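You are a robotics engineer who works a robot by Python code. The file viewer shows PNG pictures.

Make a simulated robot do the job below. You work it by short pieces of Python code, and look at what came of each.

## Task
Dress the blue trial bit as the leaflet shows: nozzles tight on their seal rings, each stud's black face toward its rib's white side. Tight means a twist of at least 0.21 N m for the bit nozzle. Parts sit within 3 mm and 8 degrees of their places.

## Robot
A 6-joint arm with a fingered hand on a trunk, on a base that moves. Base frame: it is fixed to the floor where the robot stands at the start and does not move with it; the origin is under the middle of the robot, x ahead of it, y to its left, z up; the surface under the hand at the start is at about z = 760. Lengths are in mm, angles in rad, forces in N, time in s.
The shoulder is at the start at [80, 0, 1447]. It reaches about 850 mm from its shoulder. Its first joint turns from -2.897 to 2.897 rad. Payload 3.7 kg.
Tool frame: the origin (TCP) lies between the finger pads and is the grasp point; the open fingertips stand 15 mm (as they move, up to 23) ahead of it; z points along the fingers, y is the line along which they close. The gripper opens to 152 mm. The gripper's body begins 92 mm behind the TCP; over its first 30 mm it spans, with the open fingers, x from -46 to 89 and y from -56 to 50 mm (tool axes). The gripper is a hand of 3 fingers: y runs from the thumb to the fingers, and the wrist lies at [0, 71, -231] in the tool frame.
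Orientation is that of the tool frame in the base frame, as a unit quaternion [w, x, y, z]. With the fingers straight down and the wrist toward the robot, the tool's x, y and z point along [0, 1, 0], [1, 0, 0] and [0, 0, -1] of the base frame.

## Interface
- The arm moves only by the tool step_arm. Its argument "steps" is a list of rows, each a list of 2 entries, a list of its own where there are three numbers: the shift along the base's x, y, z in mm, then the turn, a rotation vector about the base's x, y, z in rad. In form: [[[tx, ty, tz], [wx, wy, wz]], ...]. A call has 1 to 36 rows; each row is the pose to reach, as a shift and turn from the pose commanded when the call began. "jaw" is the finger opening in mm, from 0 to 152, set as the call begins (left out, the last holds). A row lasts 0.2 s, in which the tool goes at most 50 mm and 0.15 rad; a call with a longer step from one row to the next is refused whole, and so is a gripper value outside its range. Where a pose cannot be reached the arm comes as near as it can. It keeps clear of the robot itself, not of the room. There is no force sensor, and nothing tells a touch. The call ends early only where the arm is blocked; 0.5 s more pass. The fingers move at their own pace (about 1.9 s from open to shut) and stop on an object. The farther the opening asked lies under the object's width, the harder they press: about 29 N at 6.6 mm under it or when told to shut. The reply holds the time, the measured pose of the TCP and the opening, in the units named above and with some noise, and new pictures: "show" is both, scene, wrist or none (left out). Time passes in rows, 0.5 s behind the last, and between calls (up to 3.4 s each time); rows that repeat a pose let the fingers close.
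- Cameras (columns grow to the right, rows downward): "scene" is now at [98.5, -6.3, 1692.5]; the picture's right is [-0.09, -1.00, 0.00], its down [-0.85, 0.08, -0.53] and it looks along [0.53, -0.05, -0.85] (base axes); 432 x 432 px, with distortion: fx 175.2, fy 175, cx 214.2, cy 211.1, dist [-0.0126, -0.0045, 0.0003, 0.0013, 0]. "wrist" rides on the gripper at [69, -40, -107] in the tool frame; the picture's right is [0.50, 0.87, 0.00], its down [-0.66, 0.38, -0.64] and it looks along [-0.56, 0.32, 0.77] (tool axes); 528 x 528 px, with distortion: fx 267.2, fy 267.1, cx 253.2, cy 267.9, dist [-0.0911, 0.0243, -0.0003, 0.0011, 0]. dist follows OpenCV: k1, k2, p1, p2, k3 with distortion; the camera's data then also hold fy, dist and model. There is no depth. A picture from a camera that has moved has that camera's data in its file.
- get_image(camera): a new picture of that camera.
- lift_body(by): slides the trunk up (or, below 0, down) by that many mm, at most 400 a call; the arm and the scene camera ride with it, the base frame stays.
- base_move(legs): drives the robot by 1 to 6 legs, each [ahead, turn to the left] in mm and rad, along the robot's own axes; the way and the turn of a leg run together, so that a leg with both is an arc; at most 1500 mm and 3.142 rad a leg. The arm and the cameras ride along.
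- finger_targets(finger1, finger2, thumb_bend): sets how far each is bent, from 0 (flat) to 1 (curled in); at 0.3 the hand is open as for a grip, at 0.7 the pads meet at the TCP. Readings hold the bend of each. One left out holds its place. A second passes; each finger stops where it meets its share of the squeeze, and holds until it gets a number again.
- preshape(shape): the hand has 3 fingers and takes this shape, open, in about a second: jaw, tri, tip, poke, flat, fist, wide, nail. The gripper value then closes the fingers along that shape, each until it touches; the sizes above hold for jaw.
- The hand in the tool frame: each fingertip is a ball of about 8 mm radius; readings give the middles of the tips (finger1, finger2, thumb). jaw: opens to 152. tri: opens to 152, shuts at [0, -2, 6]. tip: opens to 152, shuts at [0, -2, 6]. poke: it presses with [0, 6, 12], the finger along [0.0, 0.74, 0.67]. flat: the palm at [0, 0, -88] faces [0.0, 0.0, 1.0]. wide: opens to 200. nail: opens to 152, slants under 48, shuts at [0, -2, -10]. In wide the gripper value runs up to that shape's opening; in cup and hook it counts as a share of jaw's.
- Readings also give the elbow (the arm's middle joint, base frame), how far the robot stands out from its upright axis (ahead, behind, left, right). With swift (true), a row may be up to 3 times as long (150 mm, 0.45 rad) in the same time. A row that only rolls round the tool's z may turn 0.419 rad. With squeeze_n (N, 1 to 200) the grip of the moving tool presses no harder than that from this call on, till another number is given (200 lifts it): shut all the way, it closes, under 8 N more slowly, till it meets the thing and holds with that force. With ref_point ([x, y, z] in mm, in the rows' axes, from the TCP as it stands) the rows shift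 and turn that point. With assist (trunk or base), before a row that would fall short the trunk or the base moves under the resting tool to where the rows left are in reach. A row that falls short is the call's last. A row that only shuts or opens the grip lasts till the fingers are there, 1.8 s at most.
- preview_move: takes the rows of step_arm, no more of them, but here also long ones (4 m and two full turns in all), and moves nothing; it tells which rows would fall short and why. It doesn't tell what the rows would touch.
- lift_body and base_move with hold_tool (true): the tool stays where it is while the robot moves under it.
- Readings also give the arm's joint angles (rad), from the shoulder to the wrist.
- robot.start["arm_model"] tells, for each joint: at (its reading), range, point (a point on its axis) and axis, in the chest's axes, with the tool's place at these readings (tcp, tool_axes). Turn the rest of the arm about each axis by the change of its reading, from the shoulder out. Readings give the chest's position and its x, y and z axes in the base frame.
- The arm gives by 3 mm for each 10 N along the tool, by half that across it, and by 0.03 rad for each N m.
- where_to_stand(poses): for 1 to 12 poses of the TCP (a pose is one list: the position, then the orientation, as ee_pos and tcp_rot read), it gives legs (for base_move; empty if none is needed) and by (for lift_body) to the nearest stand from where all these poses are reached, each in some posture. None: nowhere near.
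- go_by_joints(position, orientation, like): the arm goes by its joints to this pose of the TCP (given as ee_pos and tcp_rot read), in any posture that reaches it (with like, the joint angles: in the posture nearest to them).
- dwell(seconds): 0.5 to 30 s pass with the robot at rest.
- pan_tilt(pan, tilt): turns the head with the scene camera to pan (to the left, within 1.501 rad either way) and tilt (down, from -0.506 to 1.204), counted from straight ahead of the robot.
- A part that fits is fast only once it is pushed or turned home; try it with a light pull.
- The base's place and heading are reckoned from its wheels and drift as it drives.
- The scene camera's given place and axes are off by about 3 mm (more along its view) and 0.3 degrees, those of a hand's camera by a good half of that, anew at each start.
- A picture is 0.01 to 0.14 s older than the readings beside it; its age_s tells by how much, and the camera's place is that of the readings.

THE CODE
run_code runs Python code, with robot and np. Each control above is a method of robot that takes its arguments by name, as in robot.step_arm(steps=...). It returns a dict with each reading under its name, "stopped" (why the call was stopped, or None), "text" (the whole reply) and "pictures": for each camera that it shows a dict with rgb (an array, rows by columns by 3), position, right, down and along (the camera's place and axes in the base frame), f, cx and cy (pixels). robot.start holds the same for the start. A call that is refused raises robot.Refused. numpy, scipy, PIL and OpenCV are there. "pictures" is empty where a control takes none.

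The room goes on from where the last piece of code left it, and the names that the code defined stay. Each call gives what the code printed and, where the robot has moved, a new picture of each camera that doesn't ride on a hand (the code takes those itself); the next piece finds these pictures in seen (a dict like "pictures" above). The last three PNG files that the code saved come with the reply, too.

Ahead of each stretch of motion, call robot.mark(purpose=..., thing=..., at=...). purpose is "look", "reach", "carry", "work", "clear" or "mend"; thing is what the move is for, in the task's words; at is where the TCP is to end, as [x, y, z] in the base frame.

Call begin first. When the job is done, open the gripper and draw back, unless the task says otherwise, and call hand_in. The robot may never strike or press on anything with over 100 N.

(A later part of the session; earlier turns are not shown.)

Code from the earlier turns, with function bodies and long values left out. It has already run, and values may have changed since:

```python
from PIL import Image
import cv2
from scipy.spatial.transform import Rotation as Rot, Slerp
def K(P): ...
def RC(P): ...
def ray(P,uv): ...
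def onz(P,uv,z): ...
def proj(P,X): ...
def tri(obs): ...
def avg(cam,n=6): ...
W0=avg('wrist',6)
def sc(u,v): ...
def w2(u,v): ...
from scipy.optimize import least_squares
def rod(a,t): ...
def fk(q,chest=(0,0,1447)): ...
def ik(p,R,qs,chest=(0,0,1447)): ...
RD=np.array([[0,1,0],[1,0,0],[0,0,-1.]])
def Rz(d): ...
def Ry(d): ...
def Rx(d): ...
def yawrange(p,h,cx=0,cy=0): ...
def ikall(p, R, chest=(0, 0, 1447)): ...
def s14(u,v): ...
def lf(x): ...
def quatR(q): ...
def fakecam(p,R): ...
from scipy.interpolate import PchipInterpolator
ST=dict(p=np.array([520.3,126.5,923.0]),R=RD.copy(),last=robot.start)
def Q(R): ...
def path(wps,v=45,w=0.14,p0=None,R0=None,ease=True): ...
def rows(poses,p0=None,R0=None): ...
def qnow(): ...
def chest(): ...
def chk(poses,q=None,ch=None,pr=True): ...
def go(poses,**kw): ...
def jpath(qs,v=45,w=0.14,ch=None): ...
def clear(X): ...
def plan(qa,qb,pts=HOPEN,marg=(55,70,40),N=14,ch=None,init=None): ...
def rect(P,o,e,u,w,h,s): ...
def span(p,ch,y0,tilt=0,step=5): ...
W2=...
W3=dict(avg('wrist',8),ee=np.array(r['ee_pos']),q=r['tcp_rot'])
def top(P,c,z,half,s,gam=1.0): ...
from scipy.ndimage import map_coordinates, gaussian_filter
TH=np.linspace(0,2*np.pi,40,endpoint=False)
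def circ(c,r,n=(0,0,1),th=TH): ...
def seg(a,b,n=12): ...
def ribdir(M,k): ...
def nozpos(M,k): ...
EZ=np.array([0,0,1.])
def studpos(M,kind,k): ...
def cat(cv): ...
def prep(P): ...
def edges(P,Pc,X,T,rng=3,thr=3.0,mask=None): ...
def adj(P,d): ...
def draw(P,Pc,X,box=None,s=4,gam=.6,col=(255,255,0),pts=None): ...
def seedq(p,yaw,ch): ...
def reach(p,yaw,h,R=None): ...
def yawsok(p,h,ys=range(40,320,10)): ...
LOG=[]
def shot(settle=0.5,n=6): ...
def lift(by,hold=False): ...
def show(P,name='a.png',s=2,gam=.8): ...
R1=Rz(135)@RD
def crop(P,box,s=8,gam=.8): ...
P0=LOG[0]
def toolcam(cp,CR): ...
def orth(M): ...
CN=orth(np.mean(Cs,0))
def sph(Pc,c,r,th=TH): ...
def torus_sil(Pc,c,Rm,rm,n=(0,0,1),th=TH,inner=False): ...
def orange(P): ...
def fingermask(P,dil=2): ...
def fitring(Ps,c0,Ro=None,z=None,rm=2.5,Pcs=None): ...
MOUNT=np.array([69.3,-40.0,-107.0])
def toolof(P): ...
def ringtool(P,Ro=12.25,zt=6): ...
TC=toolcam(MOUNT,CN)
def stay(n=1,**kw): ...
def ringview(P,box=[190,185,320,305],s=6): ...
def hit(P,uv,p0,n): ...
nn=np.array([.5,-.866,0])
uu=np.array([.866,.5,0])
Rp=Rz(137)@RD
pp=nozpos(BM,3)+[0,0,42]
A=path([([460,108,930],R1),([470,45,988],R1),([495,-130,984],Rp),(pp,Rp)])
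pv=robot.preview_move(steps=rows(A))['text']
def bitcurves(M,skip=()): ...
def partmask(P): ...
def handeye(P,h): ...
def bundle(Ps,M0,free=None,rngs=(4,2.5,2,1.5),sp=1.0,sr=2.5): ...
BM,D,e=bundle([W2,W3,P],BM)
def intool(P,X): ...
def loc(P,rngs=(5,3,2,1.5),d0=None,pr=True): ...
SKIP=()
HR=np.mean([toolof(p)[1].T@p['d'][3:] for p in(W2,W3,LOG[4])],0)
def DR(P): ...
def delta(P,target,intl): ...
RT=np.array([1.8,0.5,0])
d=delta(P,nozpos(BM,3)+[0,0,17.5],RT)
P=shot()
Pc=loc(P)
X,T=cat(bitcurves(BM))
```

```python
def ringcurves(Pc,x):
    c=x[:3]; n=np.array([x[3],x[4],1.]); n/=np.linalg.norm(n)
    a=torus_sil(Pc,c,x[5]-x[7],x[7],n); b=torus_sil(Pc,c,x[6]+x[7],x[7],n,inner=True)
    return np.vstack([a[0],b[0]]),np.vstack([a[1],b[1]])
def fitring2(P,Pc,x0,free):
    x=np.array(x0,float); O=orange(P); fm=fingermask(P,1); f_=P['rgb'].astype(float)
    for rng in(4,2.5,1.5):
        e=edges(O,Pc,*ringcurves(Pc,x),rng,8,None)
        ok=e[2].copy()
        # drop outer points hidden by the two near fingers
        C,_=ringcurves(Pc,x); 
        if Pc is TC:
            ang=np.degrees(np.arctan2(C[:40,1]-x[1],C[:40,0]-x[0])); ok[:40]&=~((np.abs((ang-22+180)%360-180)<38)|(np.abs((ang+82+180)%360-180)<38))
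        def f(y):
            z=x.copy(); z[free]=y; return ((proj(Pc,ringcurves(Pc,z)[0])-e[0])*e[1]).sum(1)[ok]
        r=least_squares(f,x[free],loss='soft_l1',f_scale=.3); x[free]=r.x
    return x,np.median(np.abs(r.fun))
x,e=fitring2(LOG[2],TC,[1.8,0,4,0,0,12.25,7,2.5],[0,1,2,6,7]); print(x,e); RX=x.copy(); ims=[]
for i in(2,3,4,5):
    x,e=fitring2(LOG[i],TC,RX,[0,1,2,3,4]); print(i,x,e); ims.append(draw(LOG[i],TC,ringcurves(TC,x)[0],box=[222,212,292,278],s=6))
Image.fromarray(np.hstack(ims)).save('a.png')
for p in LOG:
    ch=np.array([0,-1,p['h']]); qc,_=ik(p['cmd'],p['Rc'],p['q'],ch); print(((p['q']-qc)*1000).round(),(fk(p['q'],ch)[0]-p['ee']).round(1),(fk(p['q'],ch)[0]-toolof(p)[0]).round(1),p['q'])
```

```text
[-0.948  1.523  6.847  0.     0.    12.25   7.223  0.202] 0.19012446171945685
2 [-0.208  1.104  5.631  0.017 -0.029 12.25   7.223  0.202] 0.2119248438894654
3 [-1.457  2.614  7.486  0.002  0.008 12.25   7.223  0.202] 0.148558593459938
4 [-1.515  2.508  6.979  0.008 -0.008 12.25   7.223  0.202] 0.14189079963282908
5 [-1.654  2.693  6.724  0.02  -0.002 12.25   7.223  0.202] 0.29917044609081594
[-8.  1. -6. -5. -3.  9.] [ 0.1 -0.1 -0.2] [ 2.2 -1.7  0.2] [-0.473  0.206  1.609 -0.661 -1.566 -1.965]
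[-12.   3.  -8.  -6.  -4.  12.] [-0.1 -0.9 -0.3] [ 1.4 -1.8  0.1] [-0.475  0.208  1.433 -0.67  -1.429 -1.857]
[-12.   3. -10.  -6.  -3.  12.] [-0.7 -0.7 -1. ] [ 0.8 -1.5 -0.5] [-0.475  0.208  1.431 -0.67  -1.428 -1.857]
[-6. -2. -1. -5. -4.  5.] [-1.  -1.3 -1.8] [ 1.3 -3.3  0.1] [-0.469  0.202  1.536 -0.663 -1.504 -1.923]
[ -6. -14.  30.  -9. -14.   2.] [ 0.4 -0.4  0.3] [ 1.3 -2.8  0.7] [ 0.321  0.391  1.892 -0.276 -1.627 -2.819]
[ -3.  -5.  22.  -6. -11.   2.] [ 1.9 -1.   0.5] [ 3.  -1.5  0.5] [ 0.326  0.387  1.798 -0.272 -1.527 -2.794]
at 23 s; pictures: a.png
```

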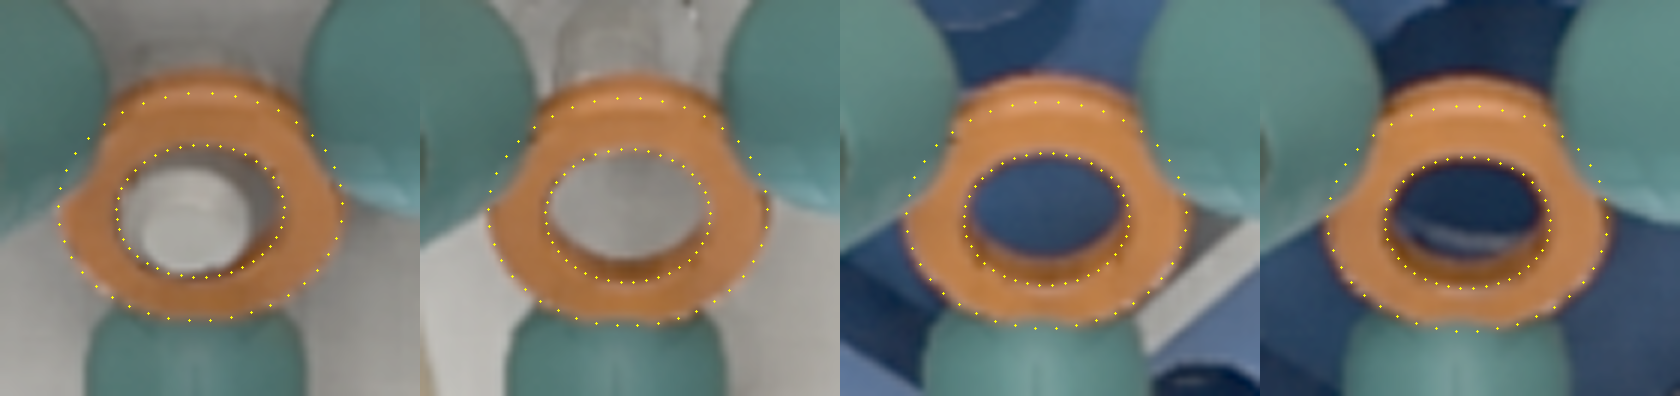

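```python
def washer(Pc,c,Ro,t,e=0.8,n=(0,0,1),inner=False):
    n=np.array(n,float); c=np.array(c,float); C,T=circ(c,Ro+(e if inner else -e),n); V=C-Pc['position']; V/=np.linalg.norm(V,axis=1)[:,None]
    N=np.cross(T,V); N/=np.linalg.norm(N,axis=1)[:,None]; N*=np.sign((N*(C-c)).sum(1))[:,None]*(-1 if inner else 1)
    return C+np.sign(N@n)[:,None]*n*(t/2-e)+e*N,T
def lin_orange(P):
    Pn=dict(P); f=(P['rgb']/255.)**1.0*255; Pn['L']=np.repeat((f[...,0]-f[...,2])[...,None],3,2); return Pn
def fitw(P,Pc,x0,free,hide=None,inner=False,rngs=(5,2.5,1.5)):
    x=np.array(x0,float); O=lin_orange(P)
    def cv(x):
        n=np.array([x[6],x[7],1]); n=n/np.linalg.norm(n); a=washer(Pc,x[:3],x[3],x[4],n=n)
        if not inner: return a
        b=washer(Pc,x[:3],x[5],x[4],n=n,inner=True); return np.vstack([a[0],b[0]]),np.vstack([a[1],b[1]])
    for rng in rngs:
        C,T=cv(x); e=edges(O,Pc,C,T,rng,8,None if hide else fingermask(P,1)); ok=e[2].copy()
        if hide:
            ang=np.degrees(np.arctan2(C[:40,1]-x[1],C[:40,0]-x[0])); ok[:40]&=~((np.abs((ang-24+180)%360-180)<34)|(np.abs((ang+84+180)%360-180)<34))
        def f(y):
            z=x.copy(); z[free]=y; return ((proj(Pc,cv(z)[0])-e[0])*e[1]).sum(1)[ok]
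        r=least_squares(f,x[free],loss='soft_l1',f_scale=.3); x[free]=r.x
    return x,round(np.median(np.abs(r.fun)),2)
for p in(LOG[0],LOG[1],W0): print(fitw(p,p,[456.5,117,780,12.1,4.5,7,0,0],[0,1,3,4]))
for i in(2,3,4,5): print(i,fitw(LOG[i],TC,[1,0.5,4.5,12.1,4.5,7,0,0],[0,1,2,4],True), fitw(LOG[i],TC,[1,0.5,4.5,12.1,4.5,7,0,0],[0,1,2,4,5],True,True))
```

```text
(array([455.562, 116.867, 780.   ,  11.963,   4.154,   7.   ,   0.   ,   0.   ]), np.float64(0.1))
(array([456.572, 117.224, 780.   ,  11.841,   4.722,   7.   ,   0.   ,   0.   ]), np.float64(0.22))
(array([458.429, 116.47 , 780.   ,  11.957,   5.348,   7.   ,   0.   ,   0.   ]), np.float64(0.06))
2 (array([ 1.626,  0.15 ,  4.627, 12.1  ,  3.866,  7.   ,  0.   ,  0.   ]), np.float64(0.08)) (array([-0.128,  1.029,  5.508, 12.1  ,  1.273,  7.139,  0.   ,  0.   ]), np.float64(0.2))
3 (array([ 0.485,  1.51 ,  6.276, 12.1  ,  4.398,  7.   ,  0.   ,  0.   ]), np.float64(0.08)) (array([ 0.142,  1.646,  6.602, 12.1  ,  4.409,  7.052,  0.   ,  0.   ]), np.float64(0.13))
4 (array([ 1.372,  0.729,  4.37 , 12.1  ,  3.798,  7.   ,  0.   ,  0.   ]), np.float64(0.15)) (array([ 0.502,  1.298,  5.745, 12.1  ,  4.427,  6.813,  0.   ,  0.   ]), np.float64(0.1))
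5 (array([ 1.947,  0.577,  3.216, 12.1  ,  3.589,  7.   ,  0.   ,  0.   ]), np.float64(0.15)) (array([ 1.304,  0.918,  4.089, 12.1  ,  3.889,  6.543,  0.   ,  0.   ]), np.float64(0.13))
at 23 s; pictures: none, as the robot has not moved
```

```python
RT=np.array([1.2,0.9,0]); tg=nozpos(BM,3)+[0,0,17]
d=delta(P,tg,RT); print(d)
go([(ST['p']+d,Rp)]); P=shot(); Pc=loc(P)
print('left',delta(P,tg,RT),fitw(P,TC,[1,0.5,4.5,12.0,4.5,7,0,0],[0,1,2],True))
X,T=cat(bitcurves(BM)); Image.fromarray(draw(P,Pc,X,box=[170,180,340,320],s=6)).save('a.png')
```

```text
[-2.418  1.212 -2.931]
t 23.6 pos [505.5, -175.7, 949.1] err [-1.3  1.4  5.9] [-0.4 -0.7 -0.3] grip 20.2 q [ 0.32  0.38  1.8  -0.28 -1.52 -2.79] chest 1360.1 
shot 6 ee [ 505.5 -175.7  949. ] err [-1.3  1.4  5.8] cam in tool [  68.4  -39.2 -108.3] grip 20.4 tips [[16.0, 9.4, 5.9], [-16.2, 9.3, 4.9], [-0.3, -17.2, 6.4]]
loc [-0.36 -0.13 -1.17 -3.39  2.21 -1.47] med 0.35 inl 234 / 320
left [-2.461  1.044 -2.805] (array([ 1.373,  0.841,  3.989, 12.   ,  4.5  ,  7.   ,  0.   ,  0.   ]), np.float64(0.19))
at 24 s; pictures: scene, a.png
```

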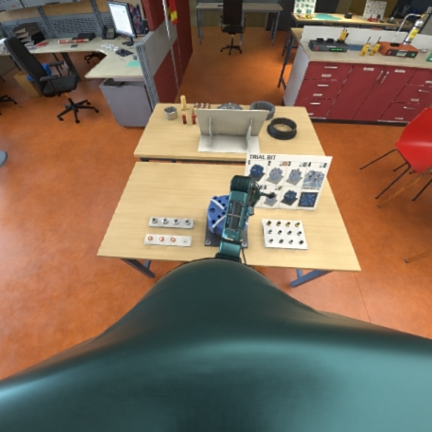

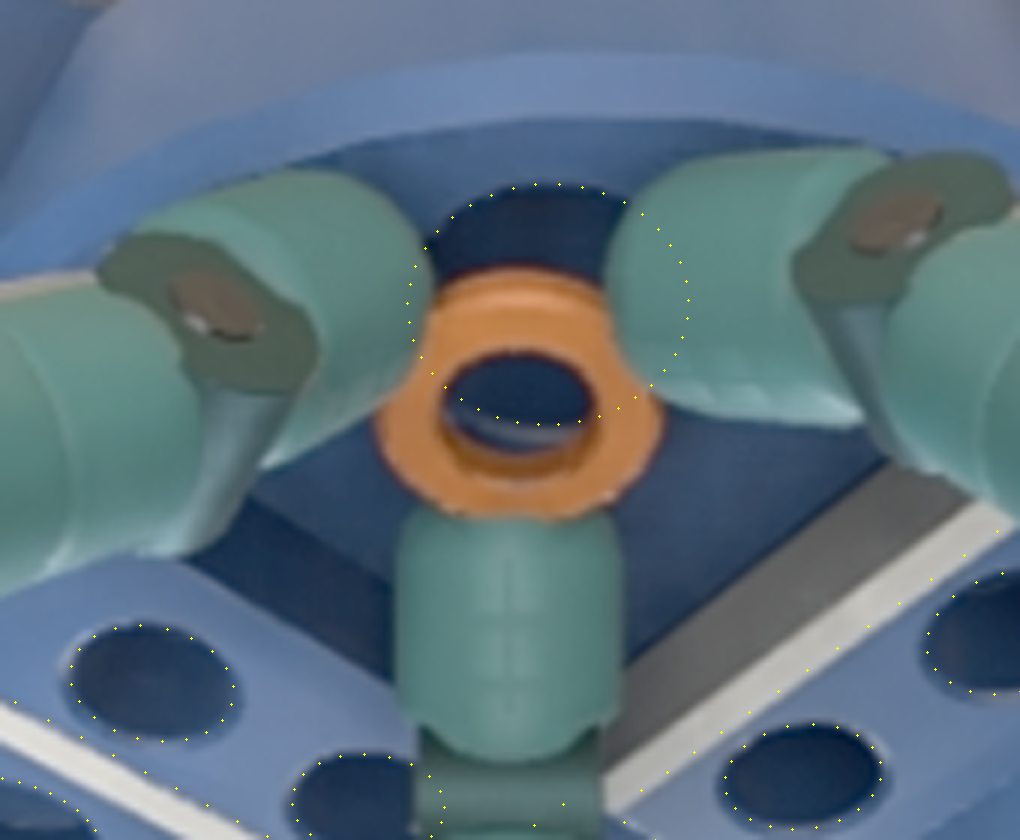

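```python
X=hit(TC,(170+895/6-.5,180+225/6-.5),nn*9,nn); print('pivot r,z',X@uu,X[2])
go([(ST['p']+[0,0,7],Rp)]); P=shot(); Pc=loc(P)
tg=nozpos(BM,3)+[0,0,22]
print('left',delta(P,tg,RT),fitw(P,TC,[1,0.5,4.5,12.0,4.5,7,0,0],[0,1,2],True))
X,T=cat(bitcurves(BM)); Image.fromarray(draw(P,Pc,X,box=[150,170,360,350],s=6)).save('a.png')
```

```text
pivot r,z 36.20628747837104 -10.199426006429022
t 24.5 pos [506.6, -173.4, 950.8] err [-0.2  3.7  0.6] [-0.3 -0.1 -0.2] grip 20.3 q [ 0.32  0.38  1.81 -0.28 -1.54 -2.79] chest 1359.1 
shot 7 ee [ 505.3 -174.2  949.9] err [-1.5  2.9 -0.3] cam in tool [  69.4  -39.8 -106.6] grip 20.3 tips [[16.0, 9.4, 5.9], [-16.4, 8.8, 6.0], [-0.3, -17.2, 6.4]]
loc [-1.39  0.63 -0.08 -4.87  1.93 -0.79] med 0.34 inl 247 / 337
left [-1.349 -0.197  1.775] (array([ 0.981,  0.991,  4.627, 12.   ,  4.5  ,  7.   ,  0.   ,  0.   ]), np.float64(0.19))
at 25 s; pictures: scene, a.png
```

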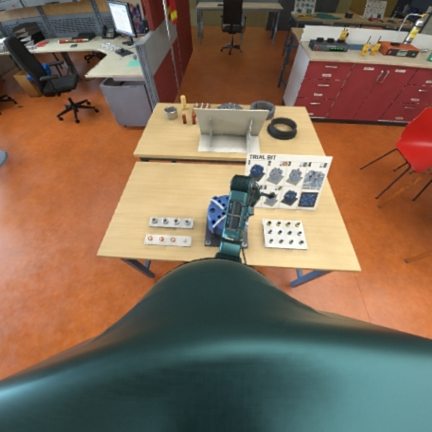

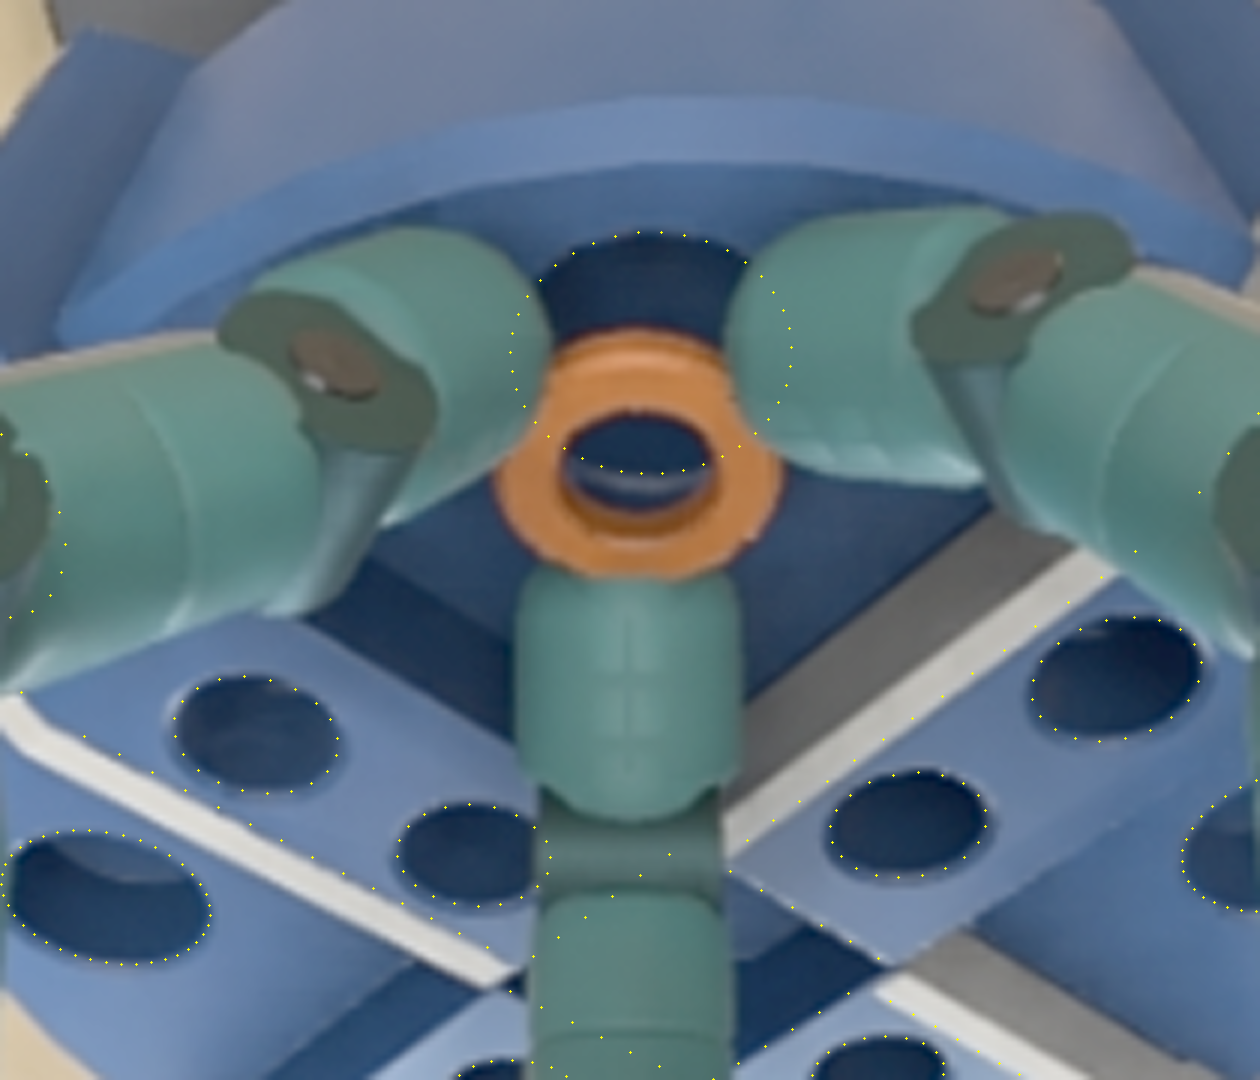

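```python
P4=LOG[4]; A2,A3,A4=[adj(p,p['d']) for p in(W2,W3,P4)]
def c4(u,v): return ((u+.5)/3-.5,60+(v+.5)/3-.5)
def fitcirc(Ps,Pcs,c0,r0,z=None,rngs=(4,2,1.5),th=TH):
    x=np.r_[c0,r0]
    for rng in rngs:
        E=[edges(p,pc,*circ(x[:3],x[3],th=th),rng,5) for p,pc in zip(Ps,Pcs)]
        f=lambda x:np.r_[np.concatenate([((proj(pc,circ(x[:3],x[3],th=th)[0])-e[0])*e[1]).sum(1)[e[2]] for pc,e in zip(Pcs,E)]),0 if z is None else 50*(x[2]-z)]
        r=least_squares(f,x,loss='cauchy',f_scale=.3); x=r.x
    return x
for n,a,b,c in(('leafcorner',(355,355),(243,86),(369,241)),('plateNR',(728,233),(720,61),(1053,104)),('plateFR',(384,311),(289,26),(421,160))):
    print(n,tri([(A2,w2(*a)),(A3,np.array(w2(*b))+[-.93,1.3]),(A4,c4(*c))]))
b1=tri([(A2,w2(702,267)),(A4,c4(1001,161))])[0]; b2=tri([(A2,w2(415,332)),(A4,c4(477,206))])[0]
b1=fitcirc([W2,W3,P4],[A2,A3,A4],b1,12); b2=fitcirc([W2,W3,P4],[A2,A3,A4],b2,12); print(b1,b2,np.linalg.norm(b1[:2]-b2[:2]))
for z in(768,771,774,777):
    c1=fitcirc([W0],[W0],onz(W0,w2(265,445),z),12,z); c2=fitcirc([W0],[W0],onz(W0,w2(518,591),z),12,z); print(z,c1,c2,np.linalg.norm(c1[:2]-c2[:2]),np.linalg.norm(c1[:2]-b1[:2]),np.linalg.norm(c2[:2]-b2[:2]),(c1+c2+b1+b2)[:2]/4)
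print(tri([(P0,w2(530,5)),(W0,w2(258,399))]))
print('n1 from W0',[fitcirc([W0],[W0],onz(W0,w2(327,793),z),13,z) for z in(928.8,932)],nozpos(BM,1))
```

```text
leafcorner (array([ 639.342, -208.531,  755.513]), [array([0.353, 0.207]), array([-0.829,  0.036]), array([ 0.34 , -0.553])])
plateNR (array([ 385.641, -194.492,  765.485]), [array([-0.04, -0.32]), array([-0.107, -0.251]), array([0.182, 0.56 ])])
plateFR (array([ 603.823, -228.85 ,  761.786]), [array([-0.182,  0.168]), array([-0.38 , -0.295]), array([ 0.658, -0.049])])
[ 404.912 -180.328  766.63    11.946] [ 589.839 -209.546  766.441   12.007] 187.2213498391586
768 [435.088  -5.527 768.      9.725] [622.758 -34.045 768.      8.064] 189.82511497271352 177.38718178301323 178.56117634271757 [ 513.149 -107.361]
771 [435.601  -3.201 771.      9.613] [621.113 -31.391 771.      7.971] 187.64105611975282 179.76669540517113 180.8789428990008 [ 512.866 -106.116]
774 [437.993   0.567 774.     11.564] [619.467 -28.736 774.      7.878] 183.82510196955909 183.89508261203716 183.22057835110425 [ 513.053 -104.511]
777 [436.651   1.361 777.      9.373] [617.795 -26.06  777.      7.766] 183.20745369622128 184.44050396374308 185.60296765334695 [ 512.299 -103.643]
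(array([423.754,  19.863, 762.825]), [array([-2.774,  0.02 ]), array([-1.114, -0.738])])
n1 from W0 [array([527.342, -42.67 , 928.8  ,  12.6  ]), array([525.819, -35.008, 932.   ,  12.201])] [523.629 -30.282 928.83 ]
at 25 s; pictures: none, as the robot has not moved
```

```python
BM0=dict(BM)
def rescale(M,s,o):
    M=dict(M)
    for k in M:
        if k in('cx','cy'): i=0 if k=='cx' else 1; M[k]=o[i]+(M[k]-o[i])*s
        elif k in('zf','zr'): M[k]=o[2]+(M[k]-o[2])*s
        elif k not in('yaw','tl'): M[k]*=s
    return M
BM=rescale(BM0,0.979,(505,-230,1110)); print({k:round(float(v),2) for k,v in BM.items()})
for p in [W2,W3]+LOG[4:8]: p.pop('d'); loc(p)
for p in LOG[4:8]: print(toolof(adj(p,p['d']))[0], p['ee'], toolof(p)[0])
RT=np.array([0.9,0.95,0]); tg=nozpos(BM,3)+[0,0,18.5]; d=delta(P,tg,RT); print(d)
go([(ST['p']+d,Rp)]); P=shot(); Pc=loc(P)
print('left',delta(P,tg,RT),fitw(P,TC,[1,0.5,4.5,12.0,4.5,7,0,0],[0,1,2],True))
X,T=cat(bitcurves(BM)); Image.fromarray(draw(P,Pc,X,box=[170,180,340,320],s=6)).save('a.png')
```

```text
{'cx': 511.98, 'cy': -105.03, 'yaw': -9.06, 'zf': 932.63, 'zr': 947.3, 'Rn': 71.45, 'rn': 12.73, 'rs': 7.98, 'i0': 32.4, 'i1': 30.33, 'i2': 32.76, 'i3': 30.83, 'm0': 59.02, 'm1': 57.06, 'm2': 59.49, 'm3': 57.56, 'ro': 89.72, 'kn': 75.17, 'tl': 26.34, 'rg': 9.69, 'hw': 15.77, 'ww': 11.16, 'end': 107.23}
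loc [-0.43  1.76 -0.23 -4.    4.22  0.47] med 0.21 inl 440 / 489
loc [ 0.6  -0.74 -0.16 -0.4   3.47 -1.34] med 0.18 inl 469 / 514
loc [ 0.77 -0.47  0.63 -4.34  4.99  1.04] med 0.23 inl 275 / 319
loc [ 0.55  0.99  0.86 -3.59  3.19 -3.21] med 0.37 inl 237 / 323
loc [ 0.03  0.31 -0.07 -3.25  2.1  -1.56] med 0.35 inl 233 / 321
loc [-0.98  1.06  1.03 -4.79  1.9  -0.82] med 0.34 inl 247 / 337
[ 494.551 -169.346  971.629] [ 495.3 -170.8  971.8] [ 494.403 -168.434  971.422]
[ 504.924 -174.907  949.871] [ 505.6 -176.   949.3] [ 504.471 -175.445  949.348]
[ 504.98  -174.757  949.749] [ 505.5 -175.7  949. ] [ 505.062 -174.683  950.113]
[ 503.875 -173.528  950.158] [ 505.3 -174.2  949.9] [ 504.994 -174.058  949.536]
[-1.842 -2.055  0.975]
t 25.5 pos [504.3, -175.3, 951.6] err [-0.7  3.9  0.5] [-0.3 -0.1 -0.2] grip 20.3 q [ 0.33  0.38  1.81 -0.27 -1.54 -2.8 ] chest 1360.9 
shot 8 ee [ 504.2 -175.4  951.6] err [-0.8  3.8  0.5] cam in tool [  69.5  -38.9 -106.6] grip 19.8 tips [[16.0, 9.4, 5.9], [-16.4, 8.8, 6.0], [-0.3, -17.2, 6.4]]
loc [ 0.25  0.68  0.1  -4.28  3.76  1.25] med 0.31 inl 239 / 329
left [-0.847 -1.19   0.12 ] (array([ 1.136,  0.889,  4.43 , 12.   ,  4.5  ,  7.   ,  0.   ,  0.   ]), np.float64(0.18))
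at 26 s; pictures: scene, a.png
```

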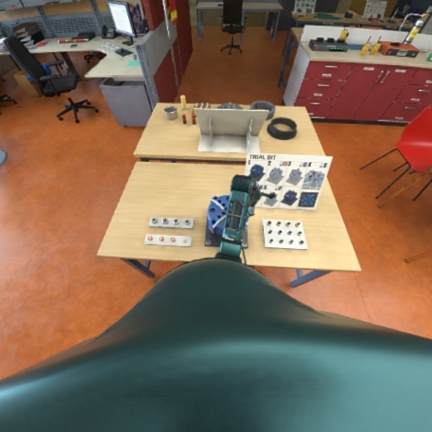

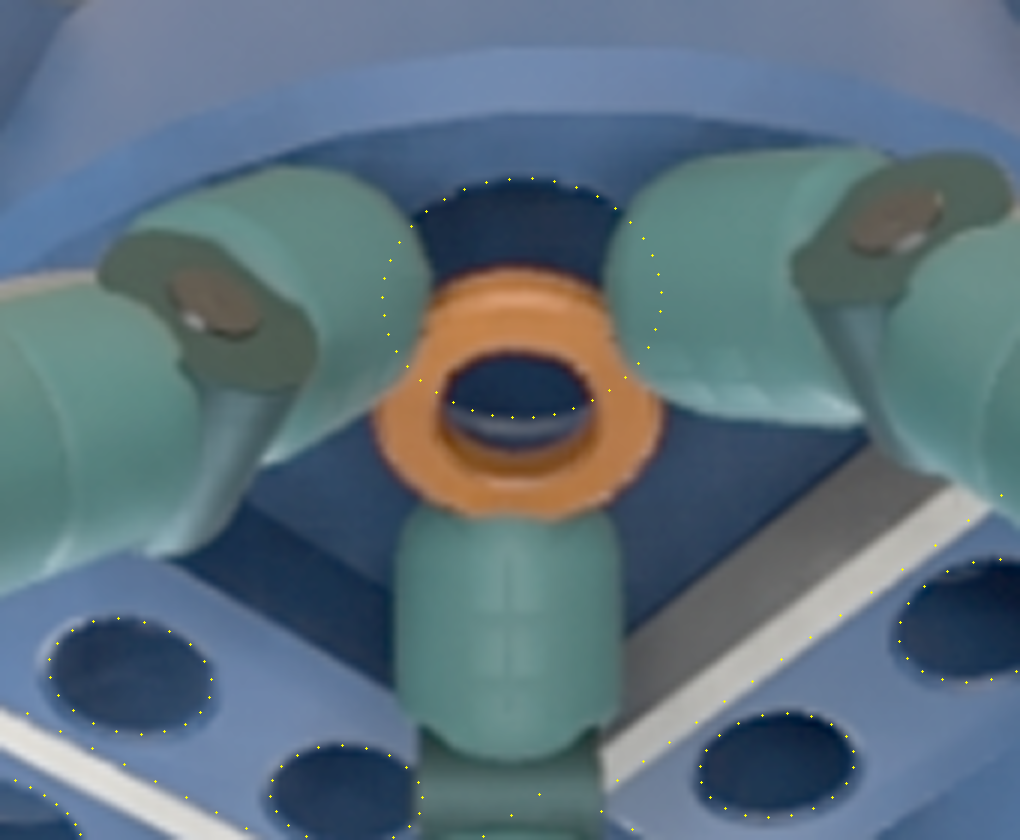

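```python
go([(ST['p']+[-1.0,-1.4,-0.8],Rp)]); P=shot(); Pc=loc(P); d=delta(P,tg,RT); print('left',d)
ims=[crop(P,(190,185,320,305),6,.6)]
if np.linalg.norm(d[:2])<0.7:
    robot.mark(purpose='clear',thing='seal ring 1',at=ST['p'].round().tolist())
    stay(1,jaw=32); P=shot(); ims.append(crop(P,(190,185,320,305),6,.6))
Image.fromarray(np.hstack(ims)).save('a.png')
```

```text
t 26.6 pos [503.7, -177.0, 950.1] err [-0.3  3.6 -0.2] [-0.3 -0.1 -0.2] grip 19.7 q [ 0.33  0.38  1.81 -0.27 -1.54 -2.8 ] chest 1361.0 
shot 9 ee [ 503.7 -177.   950.1] err [-0.3  3.6 -0.2] cam in tool [  69.   -39.6 -107. ] grip 19.7 tips [[16.0, 9.4, 5.9], [-16.4, 8.8, 6.0], [-0.3, -17.2, 6.4]]
loc [-0.86  1.03  0.23 -4.57  2.78  0.24] med 0.35 inl 228 / 324
left [-0.228  0.118  1.036]
t 28.6 pos [502.5, -178.0, 950.1] err [-1.5  2.6 -0.2] [-0.3 -0.1 -0.2] grip 35.0 q [ 0.33  0.38  1.81 -0.27 -1.54 -2.8 ] chest 1360.9 
shot 10 ee [ 502.4 -178.   950.6] err [-1.6  2.6  0.3] cam in tool [  67.5  -39.8 -106.4] grip 31.4 tips [[20.6, 10.8, 6.2], [-20.3, 11.5, 5.4], [-0.1, -23.9, 6.2]]
at 29 s; pictures: scene, a.png
```

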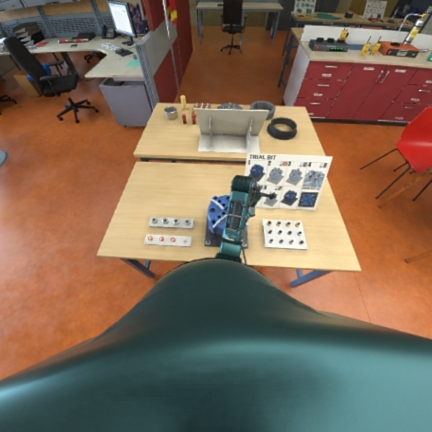

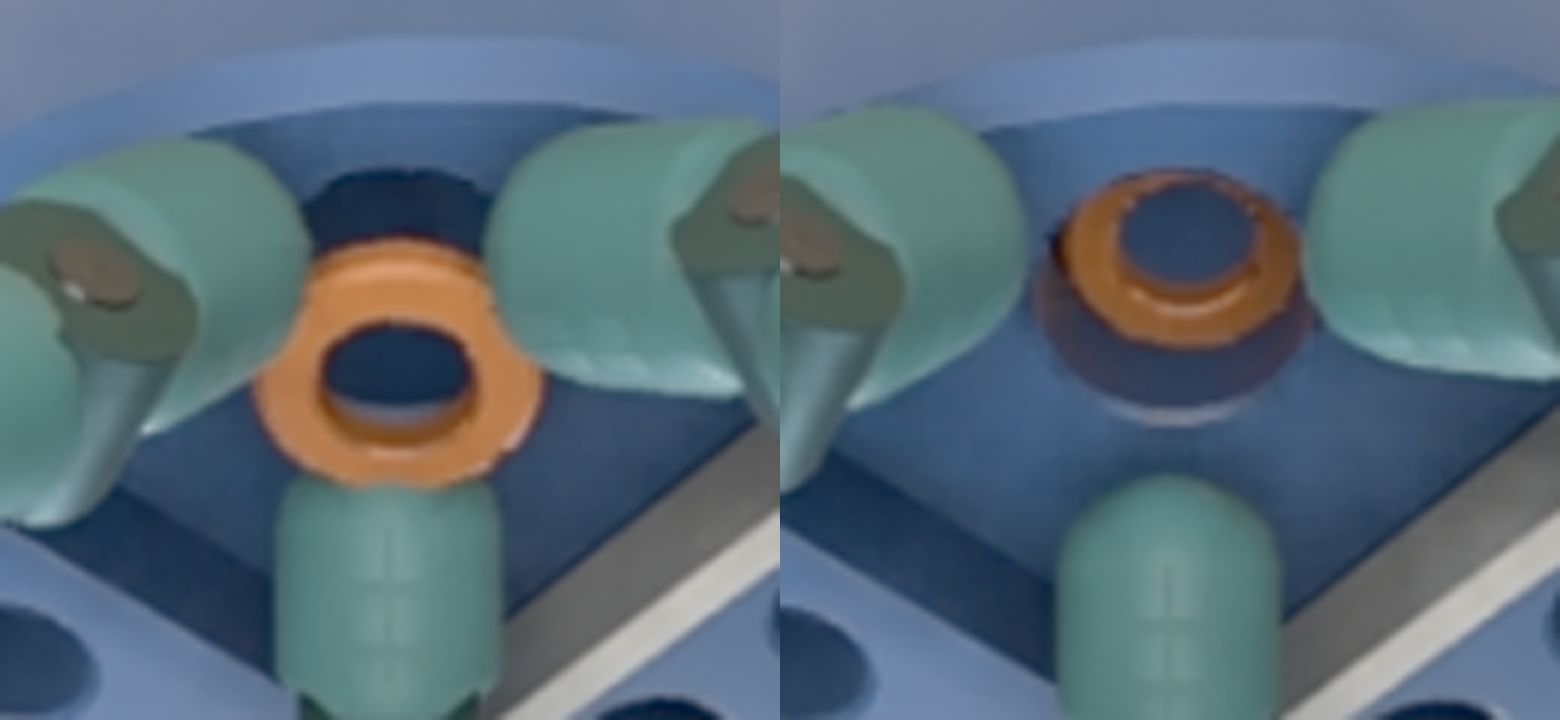

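```python
def run(wps,v=45,w=0.14,**kw):
    A=path(wps,v=v,w=w); e,m,q=chk(A,pr=False)
    if e>1.0 or m<0.015:
        pv=robot.preview_move(steps=rows(A))['text']; print('model',round(e,1),round(m,3),pv)
        if not pv.startswith('every'): raise RuntimeError('out of reach')
    r=go(A,**kw)
    if r['stopped']: raise RuntimeError('stopped')
    return r
def camfix(P): P['d']=np.r_[0,0,0,DR(P)]; return adj(P,P['d'])
RINGS={3:np.array([455.6,116.9,780.]),2:np.array([465,176.2,780.]),1:np.array([474.4,235.4,780.]),0:np.array([483.8,294.7,780.])}
def findring(P,Pc,c):
    f=P['rgb'].astype(float); m=((f[...,0]>f[...,2]*2.2)&(f[...,0]>f[...,1]*1.45)).astype(np.uint8)
    m=cv2.morphologyEx(m,cv2.MORPH_CLOSE,np.ones((21,21),np.uint8))
    n,lab,st,ce=cv2.connectedComponentsWithStats(m); uv=proj(Pc,c)
    i=min([i for i in range(1,n) if st[i,4]>200],key=lambda i:np.linalg.norm(ce[i]-uv))
    return fitw(P,Pc,np.r_[onz(Pc,ce[i],c[2]),12,4.6,7,0,0],[0,1,3])
def pickring(i,yaw,name):
    c=RINGS[i]; R=Rz(yaw)@RD; p=ST['p']
    robot.mark(purpose='reach',thing=name,at=(c+[0,0,5]).round().tolist())
    Rm=Slerp([0,1],Rot.from_matrix([ST['R'],R]))
    run([(p+[0,0,28],ST['R']),([(p[0]+c[0])/2,max(p[1]+60,-10),992],Rm(.4).as_matrix()),([c[0]+3,min(c[1]-25,140),945],Rm(.85).as_matrix()),(c+[0,0,60],R),(c+[0,0,34],R)],jaw=38)
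    P=shot(); Pc=P; P['d']=np.zeros(6); x,e=findring(P,Pc,c); d=delta(P,x[:3],[0.3,0.6,6.5]); print('ring',x[:4],e,'move',d)
    assert e<.4 and abs(x[3]-12)<.4 and np.linalg.norm(d[:2])<9
    run([(ST['p']+[d[0],d[1],d[2]*.6],R),(ST['p']+d,R)],v=14)
    P=shot(0); x,e=findring(P,P,x[:3]); P['d']=np.zeros(6); d=delta(P,x[:3],[0.3,0.6,6.5]); print('ring',x[:4],e,'left',d)
    if np.linalg.norm(d[:2])>1.5 or abs(d[2])>1.5: go([(ST['p']+d,R)],jaw=33)
    stay(1,jaw=0,squeeze_n=5); P2=shot(0)
    Image.fromarray(np.hstack([crop(P,(190,185,320,305),6,.7),crop(P2,(190,185,320,305),6,.7)])).save('a.png')
pickring(2,145,'seal ring 2')
```

```text
t 32.2 pos [460.2, 178.1, 812.6] err [-4.8  1.9 -1.4] [-0.2 -0.2  0.1] grip 39.5 q [-0.6   0.27  1.44 -0.65 -1.45 -1.94] chest 1361.0 
shot 11 ee [460.4 178.  812.7] err [-4.6  1.8 -1.3] cam in tool [  68.5  -39.6 -107.1] grip 39.5 tips [[24.7, 13.9, 6.1], [-24.1, 14.5, 6.4], [0.0, -27.3, 6.1]]
ring [466.918 177.922 780.     11.952] 0.14 move [  6.838  -1.235 -26.418]
t 33.7 pos [470.2, 178.0, 786.9] err [-1.6  3.  -0.7] [-0.2 -0.2  0.1] grip 39.5 q [-0.58  0.3   1.3  -0.66 -1.35 -1.88] chest 1361.0 
shot 12 ee [470.2 178.  786.9] err [-1.6  3.  -0.7] cam in tool [  70.9  -38.7 -106.3] grip 39.5 tips [[24.7, 13.9, 6.1], [-24.1, 14.5, 6.4], [0.0, -27.3, 6.1]]
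ring [466.026 176.482 780.     11.842] 0.17 left [-1.508 -1.054  0.282]
t 34.5 pos [468.3, 177.1, 787.3] err [-2.   3.2 -0.6] [-0.1 -0.3  0.2] grip 35.3 q [-0.58  0.29  1.31 -0.66 -1.35 -1.89] chest 1361.0 
t 35.5 pos [467.1, 177.0, 786.4] err [-3.2  3.1 -1.5] [-0.2 -0.2  0.1] grip 20.9 q [-0.58  0.29  1.31 -0.66 -1.35 -1.88] chest 1360.9 
shot 13 ee [467.1 177.  786.4] err [-3.2  3.1 -1.5] cam in tool [  69.9  -38.8 -106.8] grip 20.9 tips [[15.6, 9.2, 6.2], [-14.8, 8.8, 6.6], [-0.6, -19.3, 6.7]]
at 36 s; pictures: scene, a.png
```

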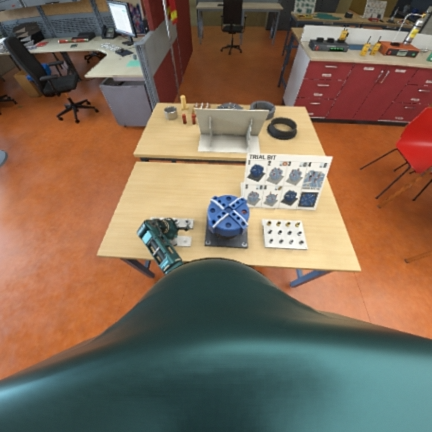

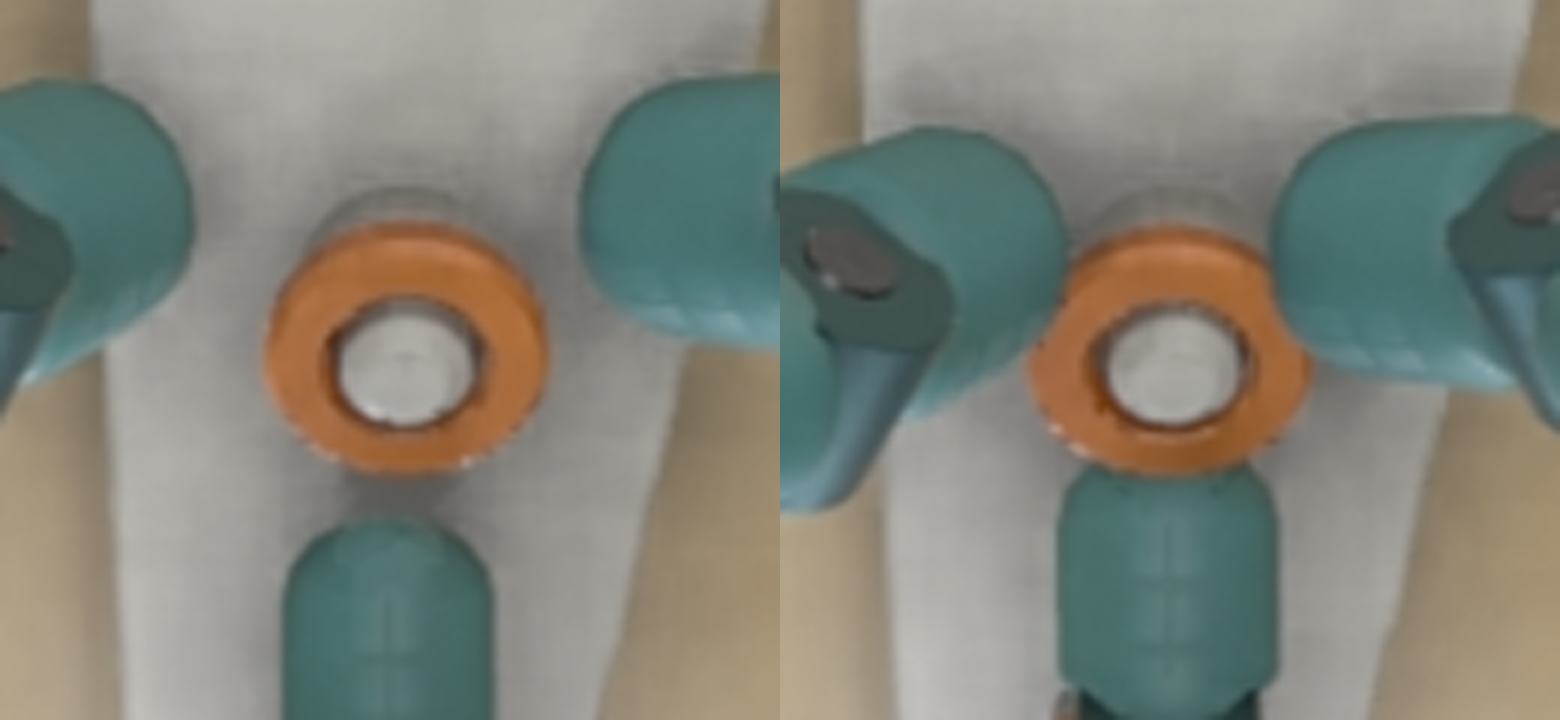

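```python
def path(wps,v=45,w=0.14,p0=None,R0=None,head=(.6,),tail=(.7,.42,.22,.08)):
    ps=[ST['p'] if p0 is None else p0]+[np.array(a,float) for a,b in wps]; Rs=[ST['R'] if R0 is None else R0]+[b for a,b in wps]
    ts=[0]
    for i in range(1,len(ps)):
        ts.append(ts[-1]+max(np.linalg.norm(ps[i]-ps[i-1])/v,Rot.from_matrix(Rs[i]@Rs[i-1].T).magnitude()/w,1e-3))
    fp=PchipInterpolator(ts,np.array(ps)); sl=Slerp(ts,Rot.from_matrix(np.array(Rs)))
    tt=np.linspace(0,ts[-1],800); PP=fp(tt); RR=sl(tt)
    ds=np.maximum(np.linalg.norm(np.diff(PP,axis=0),axis=1)/v,(RR[1:]*RR[:-1].inv()).magnitude()/w)+1e-9
    s=np.r_[0,np.cumsum(ds)]; head=list(head); tail=list(tail)
    while s[-1]<sum(head)+sum(tail)-.3 and (len(tail)>1 or head):
        if head: head.pop()
        else: tail.pop(0)
    n=max(0,int(np.ceil(s[-1]-sum(head)-sum(tail)))); wts=np.array(head+[1.]*n+tail)
    u=np.cumsum(wts)/wts.sum()*s[-1]; t=np.clip(np.interp(u,s,tt),0,ts[-1])
    return [(fp(x),sl(x).as_matrix()) for x in t]
def run(wps,v=45,w=0.14,head=(.6,),tail=(.7,.42,.22,.08),**kw):
    A=path(wps,v=v,w=w,head=head,tail=tail); e,m,q=chk(A,pr=False)
    if e>1.0 or m<0.015:
        pv=robot.preview_move(steps=rows(A[:36]))['text']; print('model',round(e,1),round(m,3),pv)
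        if not pv.startswith('every'): raise RuntimeError('out of reach')
    while A:
        r=go(A[:36],**kw); A=A[36:]
        if r['stopped']: raise RuntimeError('stopped')
    return r
BIAS=np.array([-1.5,2.8,0])
def heldring(P):
    x,e=fitw(P,TC,[0.5,0.5,5.5,12.0,4.5,7,0,0],[0,1,2],True)
    # take the range half from the fit, half from the fingers' middle
    v=x[:3]-MOUNT; v/=np.linalg.norm(v); t=((np.array([0.5,0.6])-x[:2])@v[:2])/(v[:2]@v[:2]); c=x[:3]+v*t*.5
    print('held ring',x[:3],e,'->',c); return np.r_[c[:2],0]
def placering(k,yaw,name,lifted=False):
    R=Rz(yaw)@RD; p=ST['p'].copy(); R_=ST['R']; n=nozpos(BM,k); tg=n+[0,0,18.3]
    robot.mark(purpose='carry',thing=name,at=tg.round().tolist())
    Rm=Slerp([0,1],Rot.from_matrix([R_,R])); pre=n-BIAS+[0,0,36]
    w=[] if lifted else [(p+[0,0,22],R_)]
    w+=[([p[0]+(pre[0]-p[0])*.1,min(p[1]-5,150),930],Rm(.25).as_matrix()),([p[0]+(pre[0]-p[0])*.45,55,988],Rm(.55).as_matrix()),(pre+[0,8,16],R),(pre,R)]
    run(w,head=(.6,) if lifted else (.12,.25,.5))
    P=shot(); loc(P); RT=heldring(P); d=delta(P,tg,RT); print('move',d); assert np.linalg.norm(d[:2])<10
    run([(ST['p']+[d[0],d[1],d[2]*.6],R),(ST['p']+d,R)],v=10,tail=(.6,.25))
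    for i in range(4):
        P=shot(); loc(P); RT=heldring(P); d=delta(P,tg,RT); print('left',d)
        if np.linalg.norm(d[:2])<0.75 and abs(d[2])<1.8: break
        go([(ST['p']+d*[1.1,1.1,.8],R)])
    else: raise RuntimeError('not centred')
    robot.mark(purpose='clear',thing=name,at=tg.round().tolist())
    stay(1,jaw=32); P2=shot(0)
    Image.fromarray(np.hstack([crop(P,(190,185,320,305),6,.6),crop(P2,(190,185,320,305),6,.6)])).save('a.png')
placering(0,113,'seal ring 2')
```

```text
t 39.2 pos [584.6, -115.2, 966.8] err [ 0.6  3.9 -1.8] [ 0.  -0.1 -0. ] grip 21.1 q [ 0.11  0.64  1.42 -0.6  -1.65 -2.25] chest 1361.0 
shot 14 ee [ 584.5 -115.   966.9] err [ 0.5  4.1 -1.7] cam in tool [  69.9  -38.2 -106.9] grip 21.1 tips [[15.6, 9.2, 6.2], [-15.8, 8.3, 6.3], [-0.6, -19.3, 6.7]]
loc [-1.08 -1.32 -0.2  -1.61  3.43 -2.33] med 0.26 inl 259 / 334
held ring [0.685 0.257 5.892] 0.09 -> [0.541 0.341 6.128]
move [  1.494  -1.12  -15.275]
t 41.0 pos [583.4, -115.7, 951.6] err [-2.1  4.5 -1.8] [ 0.  0. -0.] grip 21.7 q [ 0.11  0.62  1.39 -0.6  -1.61 -2.23] chest 1361.0 
shot 15 ee [ 583.4 -115.7  951.8] err [-2.1  4.5 -1.6] cam in tool [  70.   -40.6 -107.7] grip 21.7 tips [[15.6, 9.2, 6.2], [-15.8, 8.3, 6.3], [-0.6, -19.3, 6.7]]
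loc [-0.94  0.6  -0.72 -2.72  3.61 -0.97] med 0.3 inl 236 / 312
held ring [0.811 0.112 5.573] 0.12 -> [0.589 0.242 5.938]
left [ 1.545  0.015 -0.422]
t 42.2 pos [586.7, -117.6, 951.8] err [-0.5  2.6 -1.2] [ 0.  -0.1 -0. ] grip 21.5 q [ 0.11  0.63  1.38 -0.6  -1.61 -2.22] chest 1361.0 
shot 16 ee [ 586.7 -117.6  951.8] err [-0.5  2.6 -1.2] cam in tool [  68.7  -37.3 -107.1] grip 21.5 tips [[15.6, 9.2, 6.2], [-15.8, 8.3, 6.3], [-0.6, -19.3, 6.7]]
loc [-1.4  -1.23 -0.   -2.23  6.14 -2.18] med 0.29 inl 231 / 305
held ring [1.333 0.029 5.108] 0.13 -> [0.899 0.285 5.824]
left [-0.828  0.416 -0.462]
t 43.4 pos [586.6, -117.6, 951.7] err [ 0.3  2.1 -1. ] [ 0.  -0.1 -0. ] grip 21.5 q [ 0.11  0.63  1.38 -0.6  -1.61 -2.22] chest 1361.0 
shot 17 ee [ 586.6 -117.6  951.7] err [ 0.3  2.1 -1. ] cam in tool [  68.7  -37.3 -107.1] grip 21.5 tips [[15.6, 9.2, 6.2], [-15.8, 8.3, 6.3], [-0.6, -19.3, 6.7]]
loc [-1.34 -1.17 -0.01 -2.43  6.36 -2.04] med 0.28 inl 230 / 305
held ring [1.294 0.068 5.192] 0.1 -> [0.883 0.31  5.87 ]
left [-0.749  0.337 -0.319]
t 44.6 pos [585.3, -116.2, 952.5] err [-0.2  3.2  0.1] [ 0.  -0.1 -0. ] grip 21.5 q [ 0.11  0.62  1.38 -0.6  -1.61 -2.22] chest 1361.0 
shot 18 ee [ 585.3 -116.2  952.5] err [-0.2  3.2  0.1] cam in tool [  68.9  -38.8 -105.8] grip 21.5 tips [[15.6, 9.2, 6.2], [-15.8, 8.3, 6.3], [-0.6, -19.3, 6.7]]
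loc [-1.54 -0.1   0.4  -3.76  4.54 -1.27] med 0.28 inl 218 / 303
held ring [1.271 0.012 5.124] 0.11 -> [0.856 0.256 5.808]
left [ 0.125 -0.712 -0.327]
t 46.3 pos [585.4, -116.2, 952.5] err [-0.1  3.2  0.1] [ 0.  -0.1 -0. ] grip 30.4 q [ 0.11  0.62  1.38 -0.6  -1.61 -2.22] chest 1361.0 
shot 19 ee [ 585.4 -116.2  952.5] err [-0.1  3.2  0.1] cam in tool [  69.   -38.7 -105.8] grip 30.4 tips [[20.7, 11.6, 5.8], [-20.0, 11.8, 6.2], [-0.3, -24.2, 5.8]]
at 46 s; pictures: scene, a.png
```

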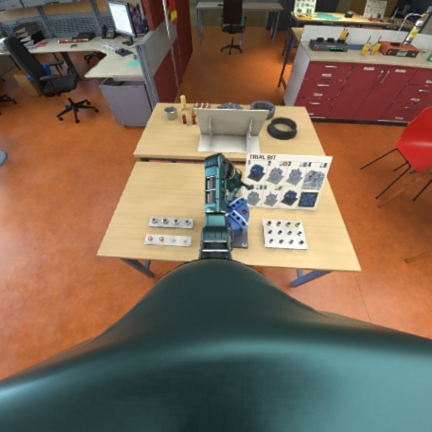

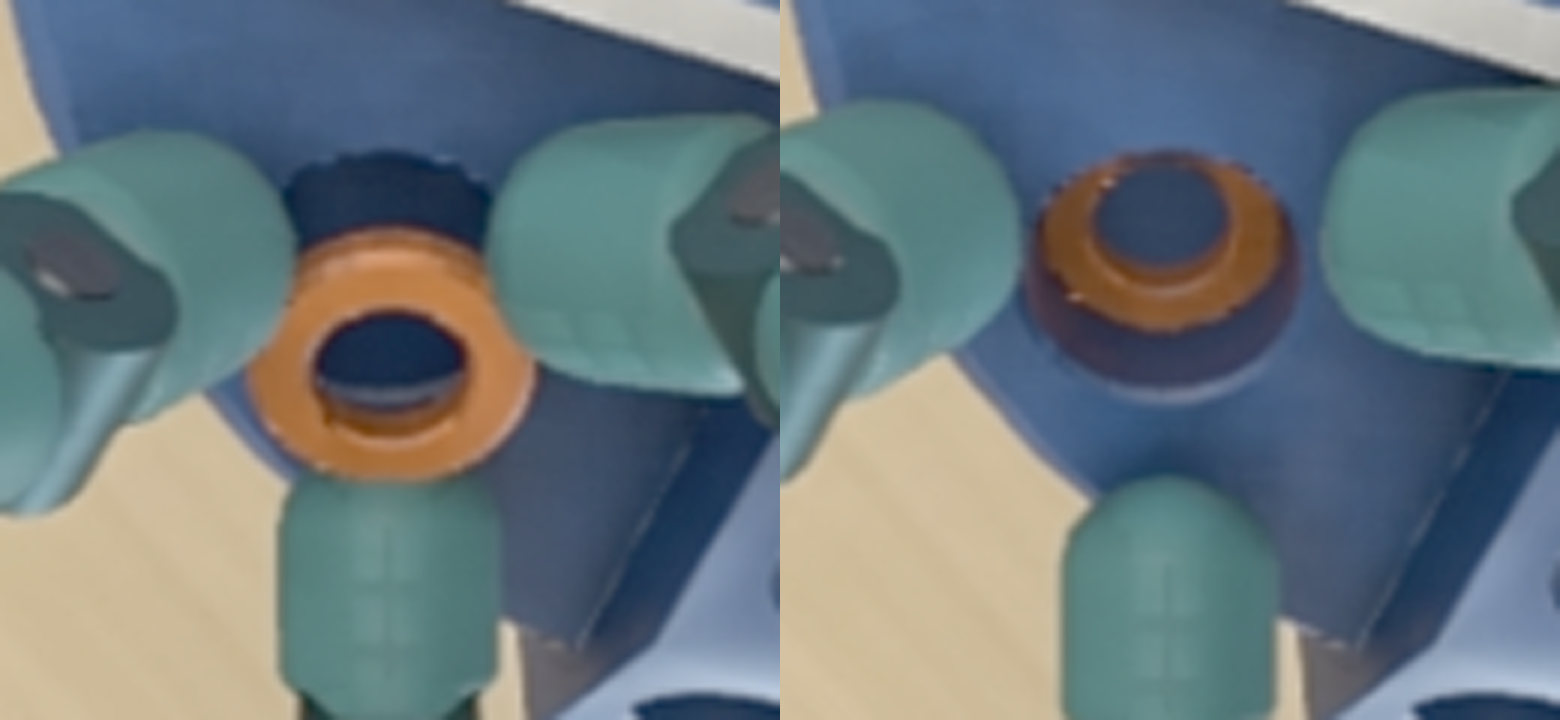

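```python
def pickring(i,yaw,name):
    c=RINGS[i]+[1,1,0]; R=Rz(yaw)@RD; p=ST['p']
    robot.mark(purpose='reach',thing=name,at=(c+[0,0,6]).round().tolist())
    Rm=Slerp([0,1],Rot.from_matrix([ST['R'],R])); pre=c-BIAS
    run([(p+[0,0,26],ST['R']),([(p[0]+c[0])/2,max(p[1]+60,10),990],Rm(.45).as_matrix()),([c[0]+3,min(c[1]-25,160),930],Rm(.85).as_matrix()),(pre+[0,-3,60],R),(pre+[0,0,30],R)],jaw=38,head=(.35,.7))
    P=shot(); P['d']=np.zeros(6); x,e=findring(P,P,c); d=delta(P,x[:3],[0.3,0.6,6.3]); print('ring',x[:4],e,'move',d)
    assert e<.4 and abs(x[3]-12)<.4 and np.linalg.norm(d[:2])<9
    run([(ST['p']+[d[0],d[1],d[2]*.6],R),(ST['p']+d,R)],v=14,tail=(.6,.25))
    P=shot(0); x,e=findring(P,P,x[:3]); P['d']=np.zeros(6); d=delta(P,x[:3],[0.3,0.6,6.3]); print('ring',x[:4],e,'left',d)
    if np.linalg.norm(d[:2])>2.0 or abs(d[2])>1.5: go([(ST['p']+d*.8,R)],jaw=33)
    stay(1,jaw=0,squeeze_n=5); P2=shot(0)
    Image.fromarray(np.hstack([crop(P,(190,185,320,305),6,.7),crop(P2,(190,185,320,305),6,.7)])).save('a.png')
print([ (y,reach(nozpos(BM,2)+[0,0,z],y,1361)[1].round(2)) for y in(155,160) for z in(18,55)])
pickring(1,160,'seal ring 3')
```

```text
[(155, array([ 0.21,  0.16,  2.16, -0.15, -1.63, -2.97])), (155, array([ 0.21,  0.23,  2.23, -0.15, -1.77, -3.  ])), (160, array([ 0.33,  0.13,  2.17,  0.1 , -1.59,  3.  ])), (160, array([ 0.29,  0.22,  2.24,  0.03, -1.75,  3.  ]))]
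t 49.7 pos [477.8, 236.3, 808.7] err [ 0.9  2.7 -1.3] [ 0.  0. -0.] grip 36.9 q [-0.67  0.37  1.27 -0.6  -1.28 -2.06] chest 1361.0 
shot 20 ee [477.7 236.  808.8] err [ 0.8  2.4 -1.2] cam in tool [  69.2  -39.2 -108. ] grip 36.9 tips [[22.3, 13.9, 6.0], [-24.0, 13.9, 6.4], [-0.4, -27.3, 5.8]]
ring [476.108 235.018 780.     11.924] 0.16 move [ -0.237  -1.423 -23.57 ]
t 51.3 pos [477.7, 234.8, 785.5] err [ 1.   2.6 -0.9] [ 0.  0. -0.] grip 37.2 q [-0.66  0.38  1.17 -0.62 -1.21 -2.  ] chest 1361.0 
shot 21 ee [477.7 234.8 785.5] err [ 1.   2.6 -0.9] cam in tool [  69.8  -39.6 -107.4] grip 37.2 tips [[22.3, 13.9, 6.0], [-22.5, 13.6, 6.0], [-0.4, -27.3, 5.8]]
ring [476.232 233.934 780.     11.86 ] 0.15 left [-0.335 -0.667  0.218]
t 52.4 pos [477.5, 234.7, 785.4] err [ 0.8  2.5 -1. ] [ 0.  0. -0.] grip 20.2 q [-0.66  0.38  1.18 -0.62 -1.21 -2.  ] chest 1361.0 
shot 22 ee [477.5 234.7 785.4] err [ 0.8  2.5 -1. ] cam in tool [  69.8  -39.6 -107.4] grip 20.2 tips [[15.5, 8.5, 6.0], [-14.7, 8.8, 6.1], [-0.4, -17.7, 6.4]]
at 52 s; pictures: scene, a.png
```

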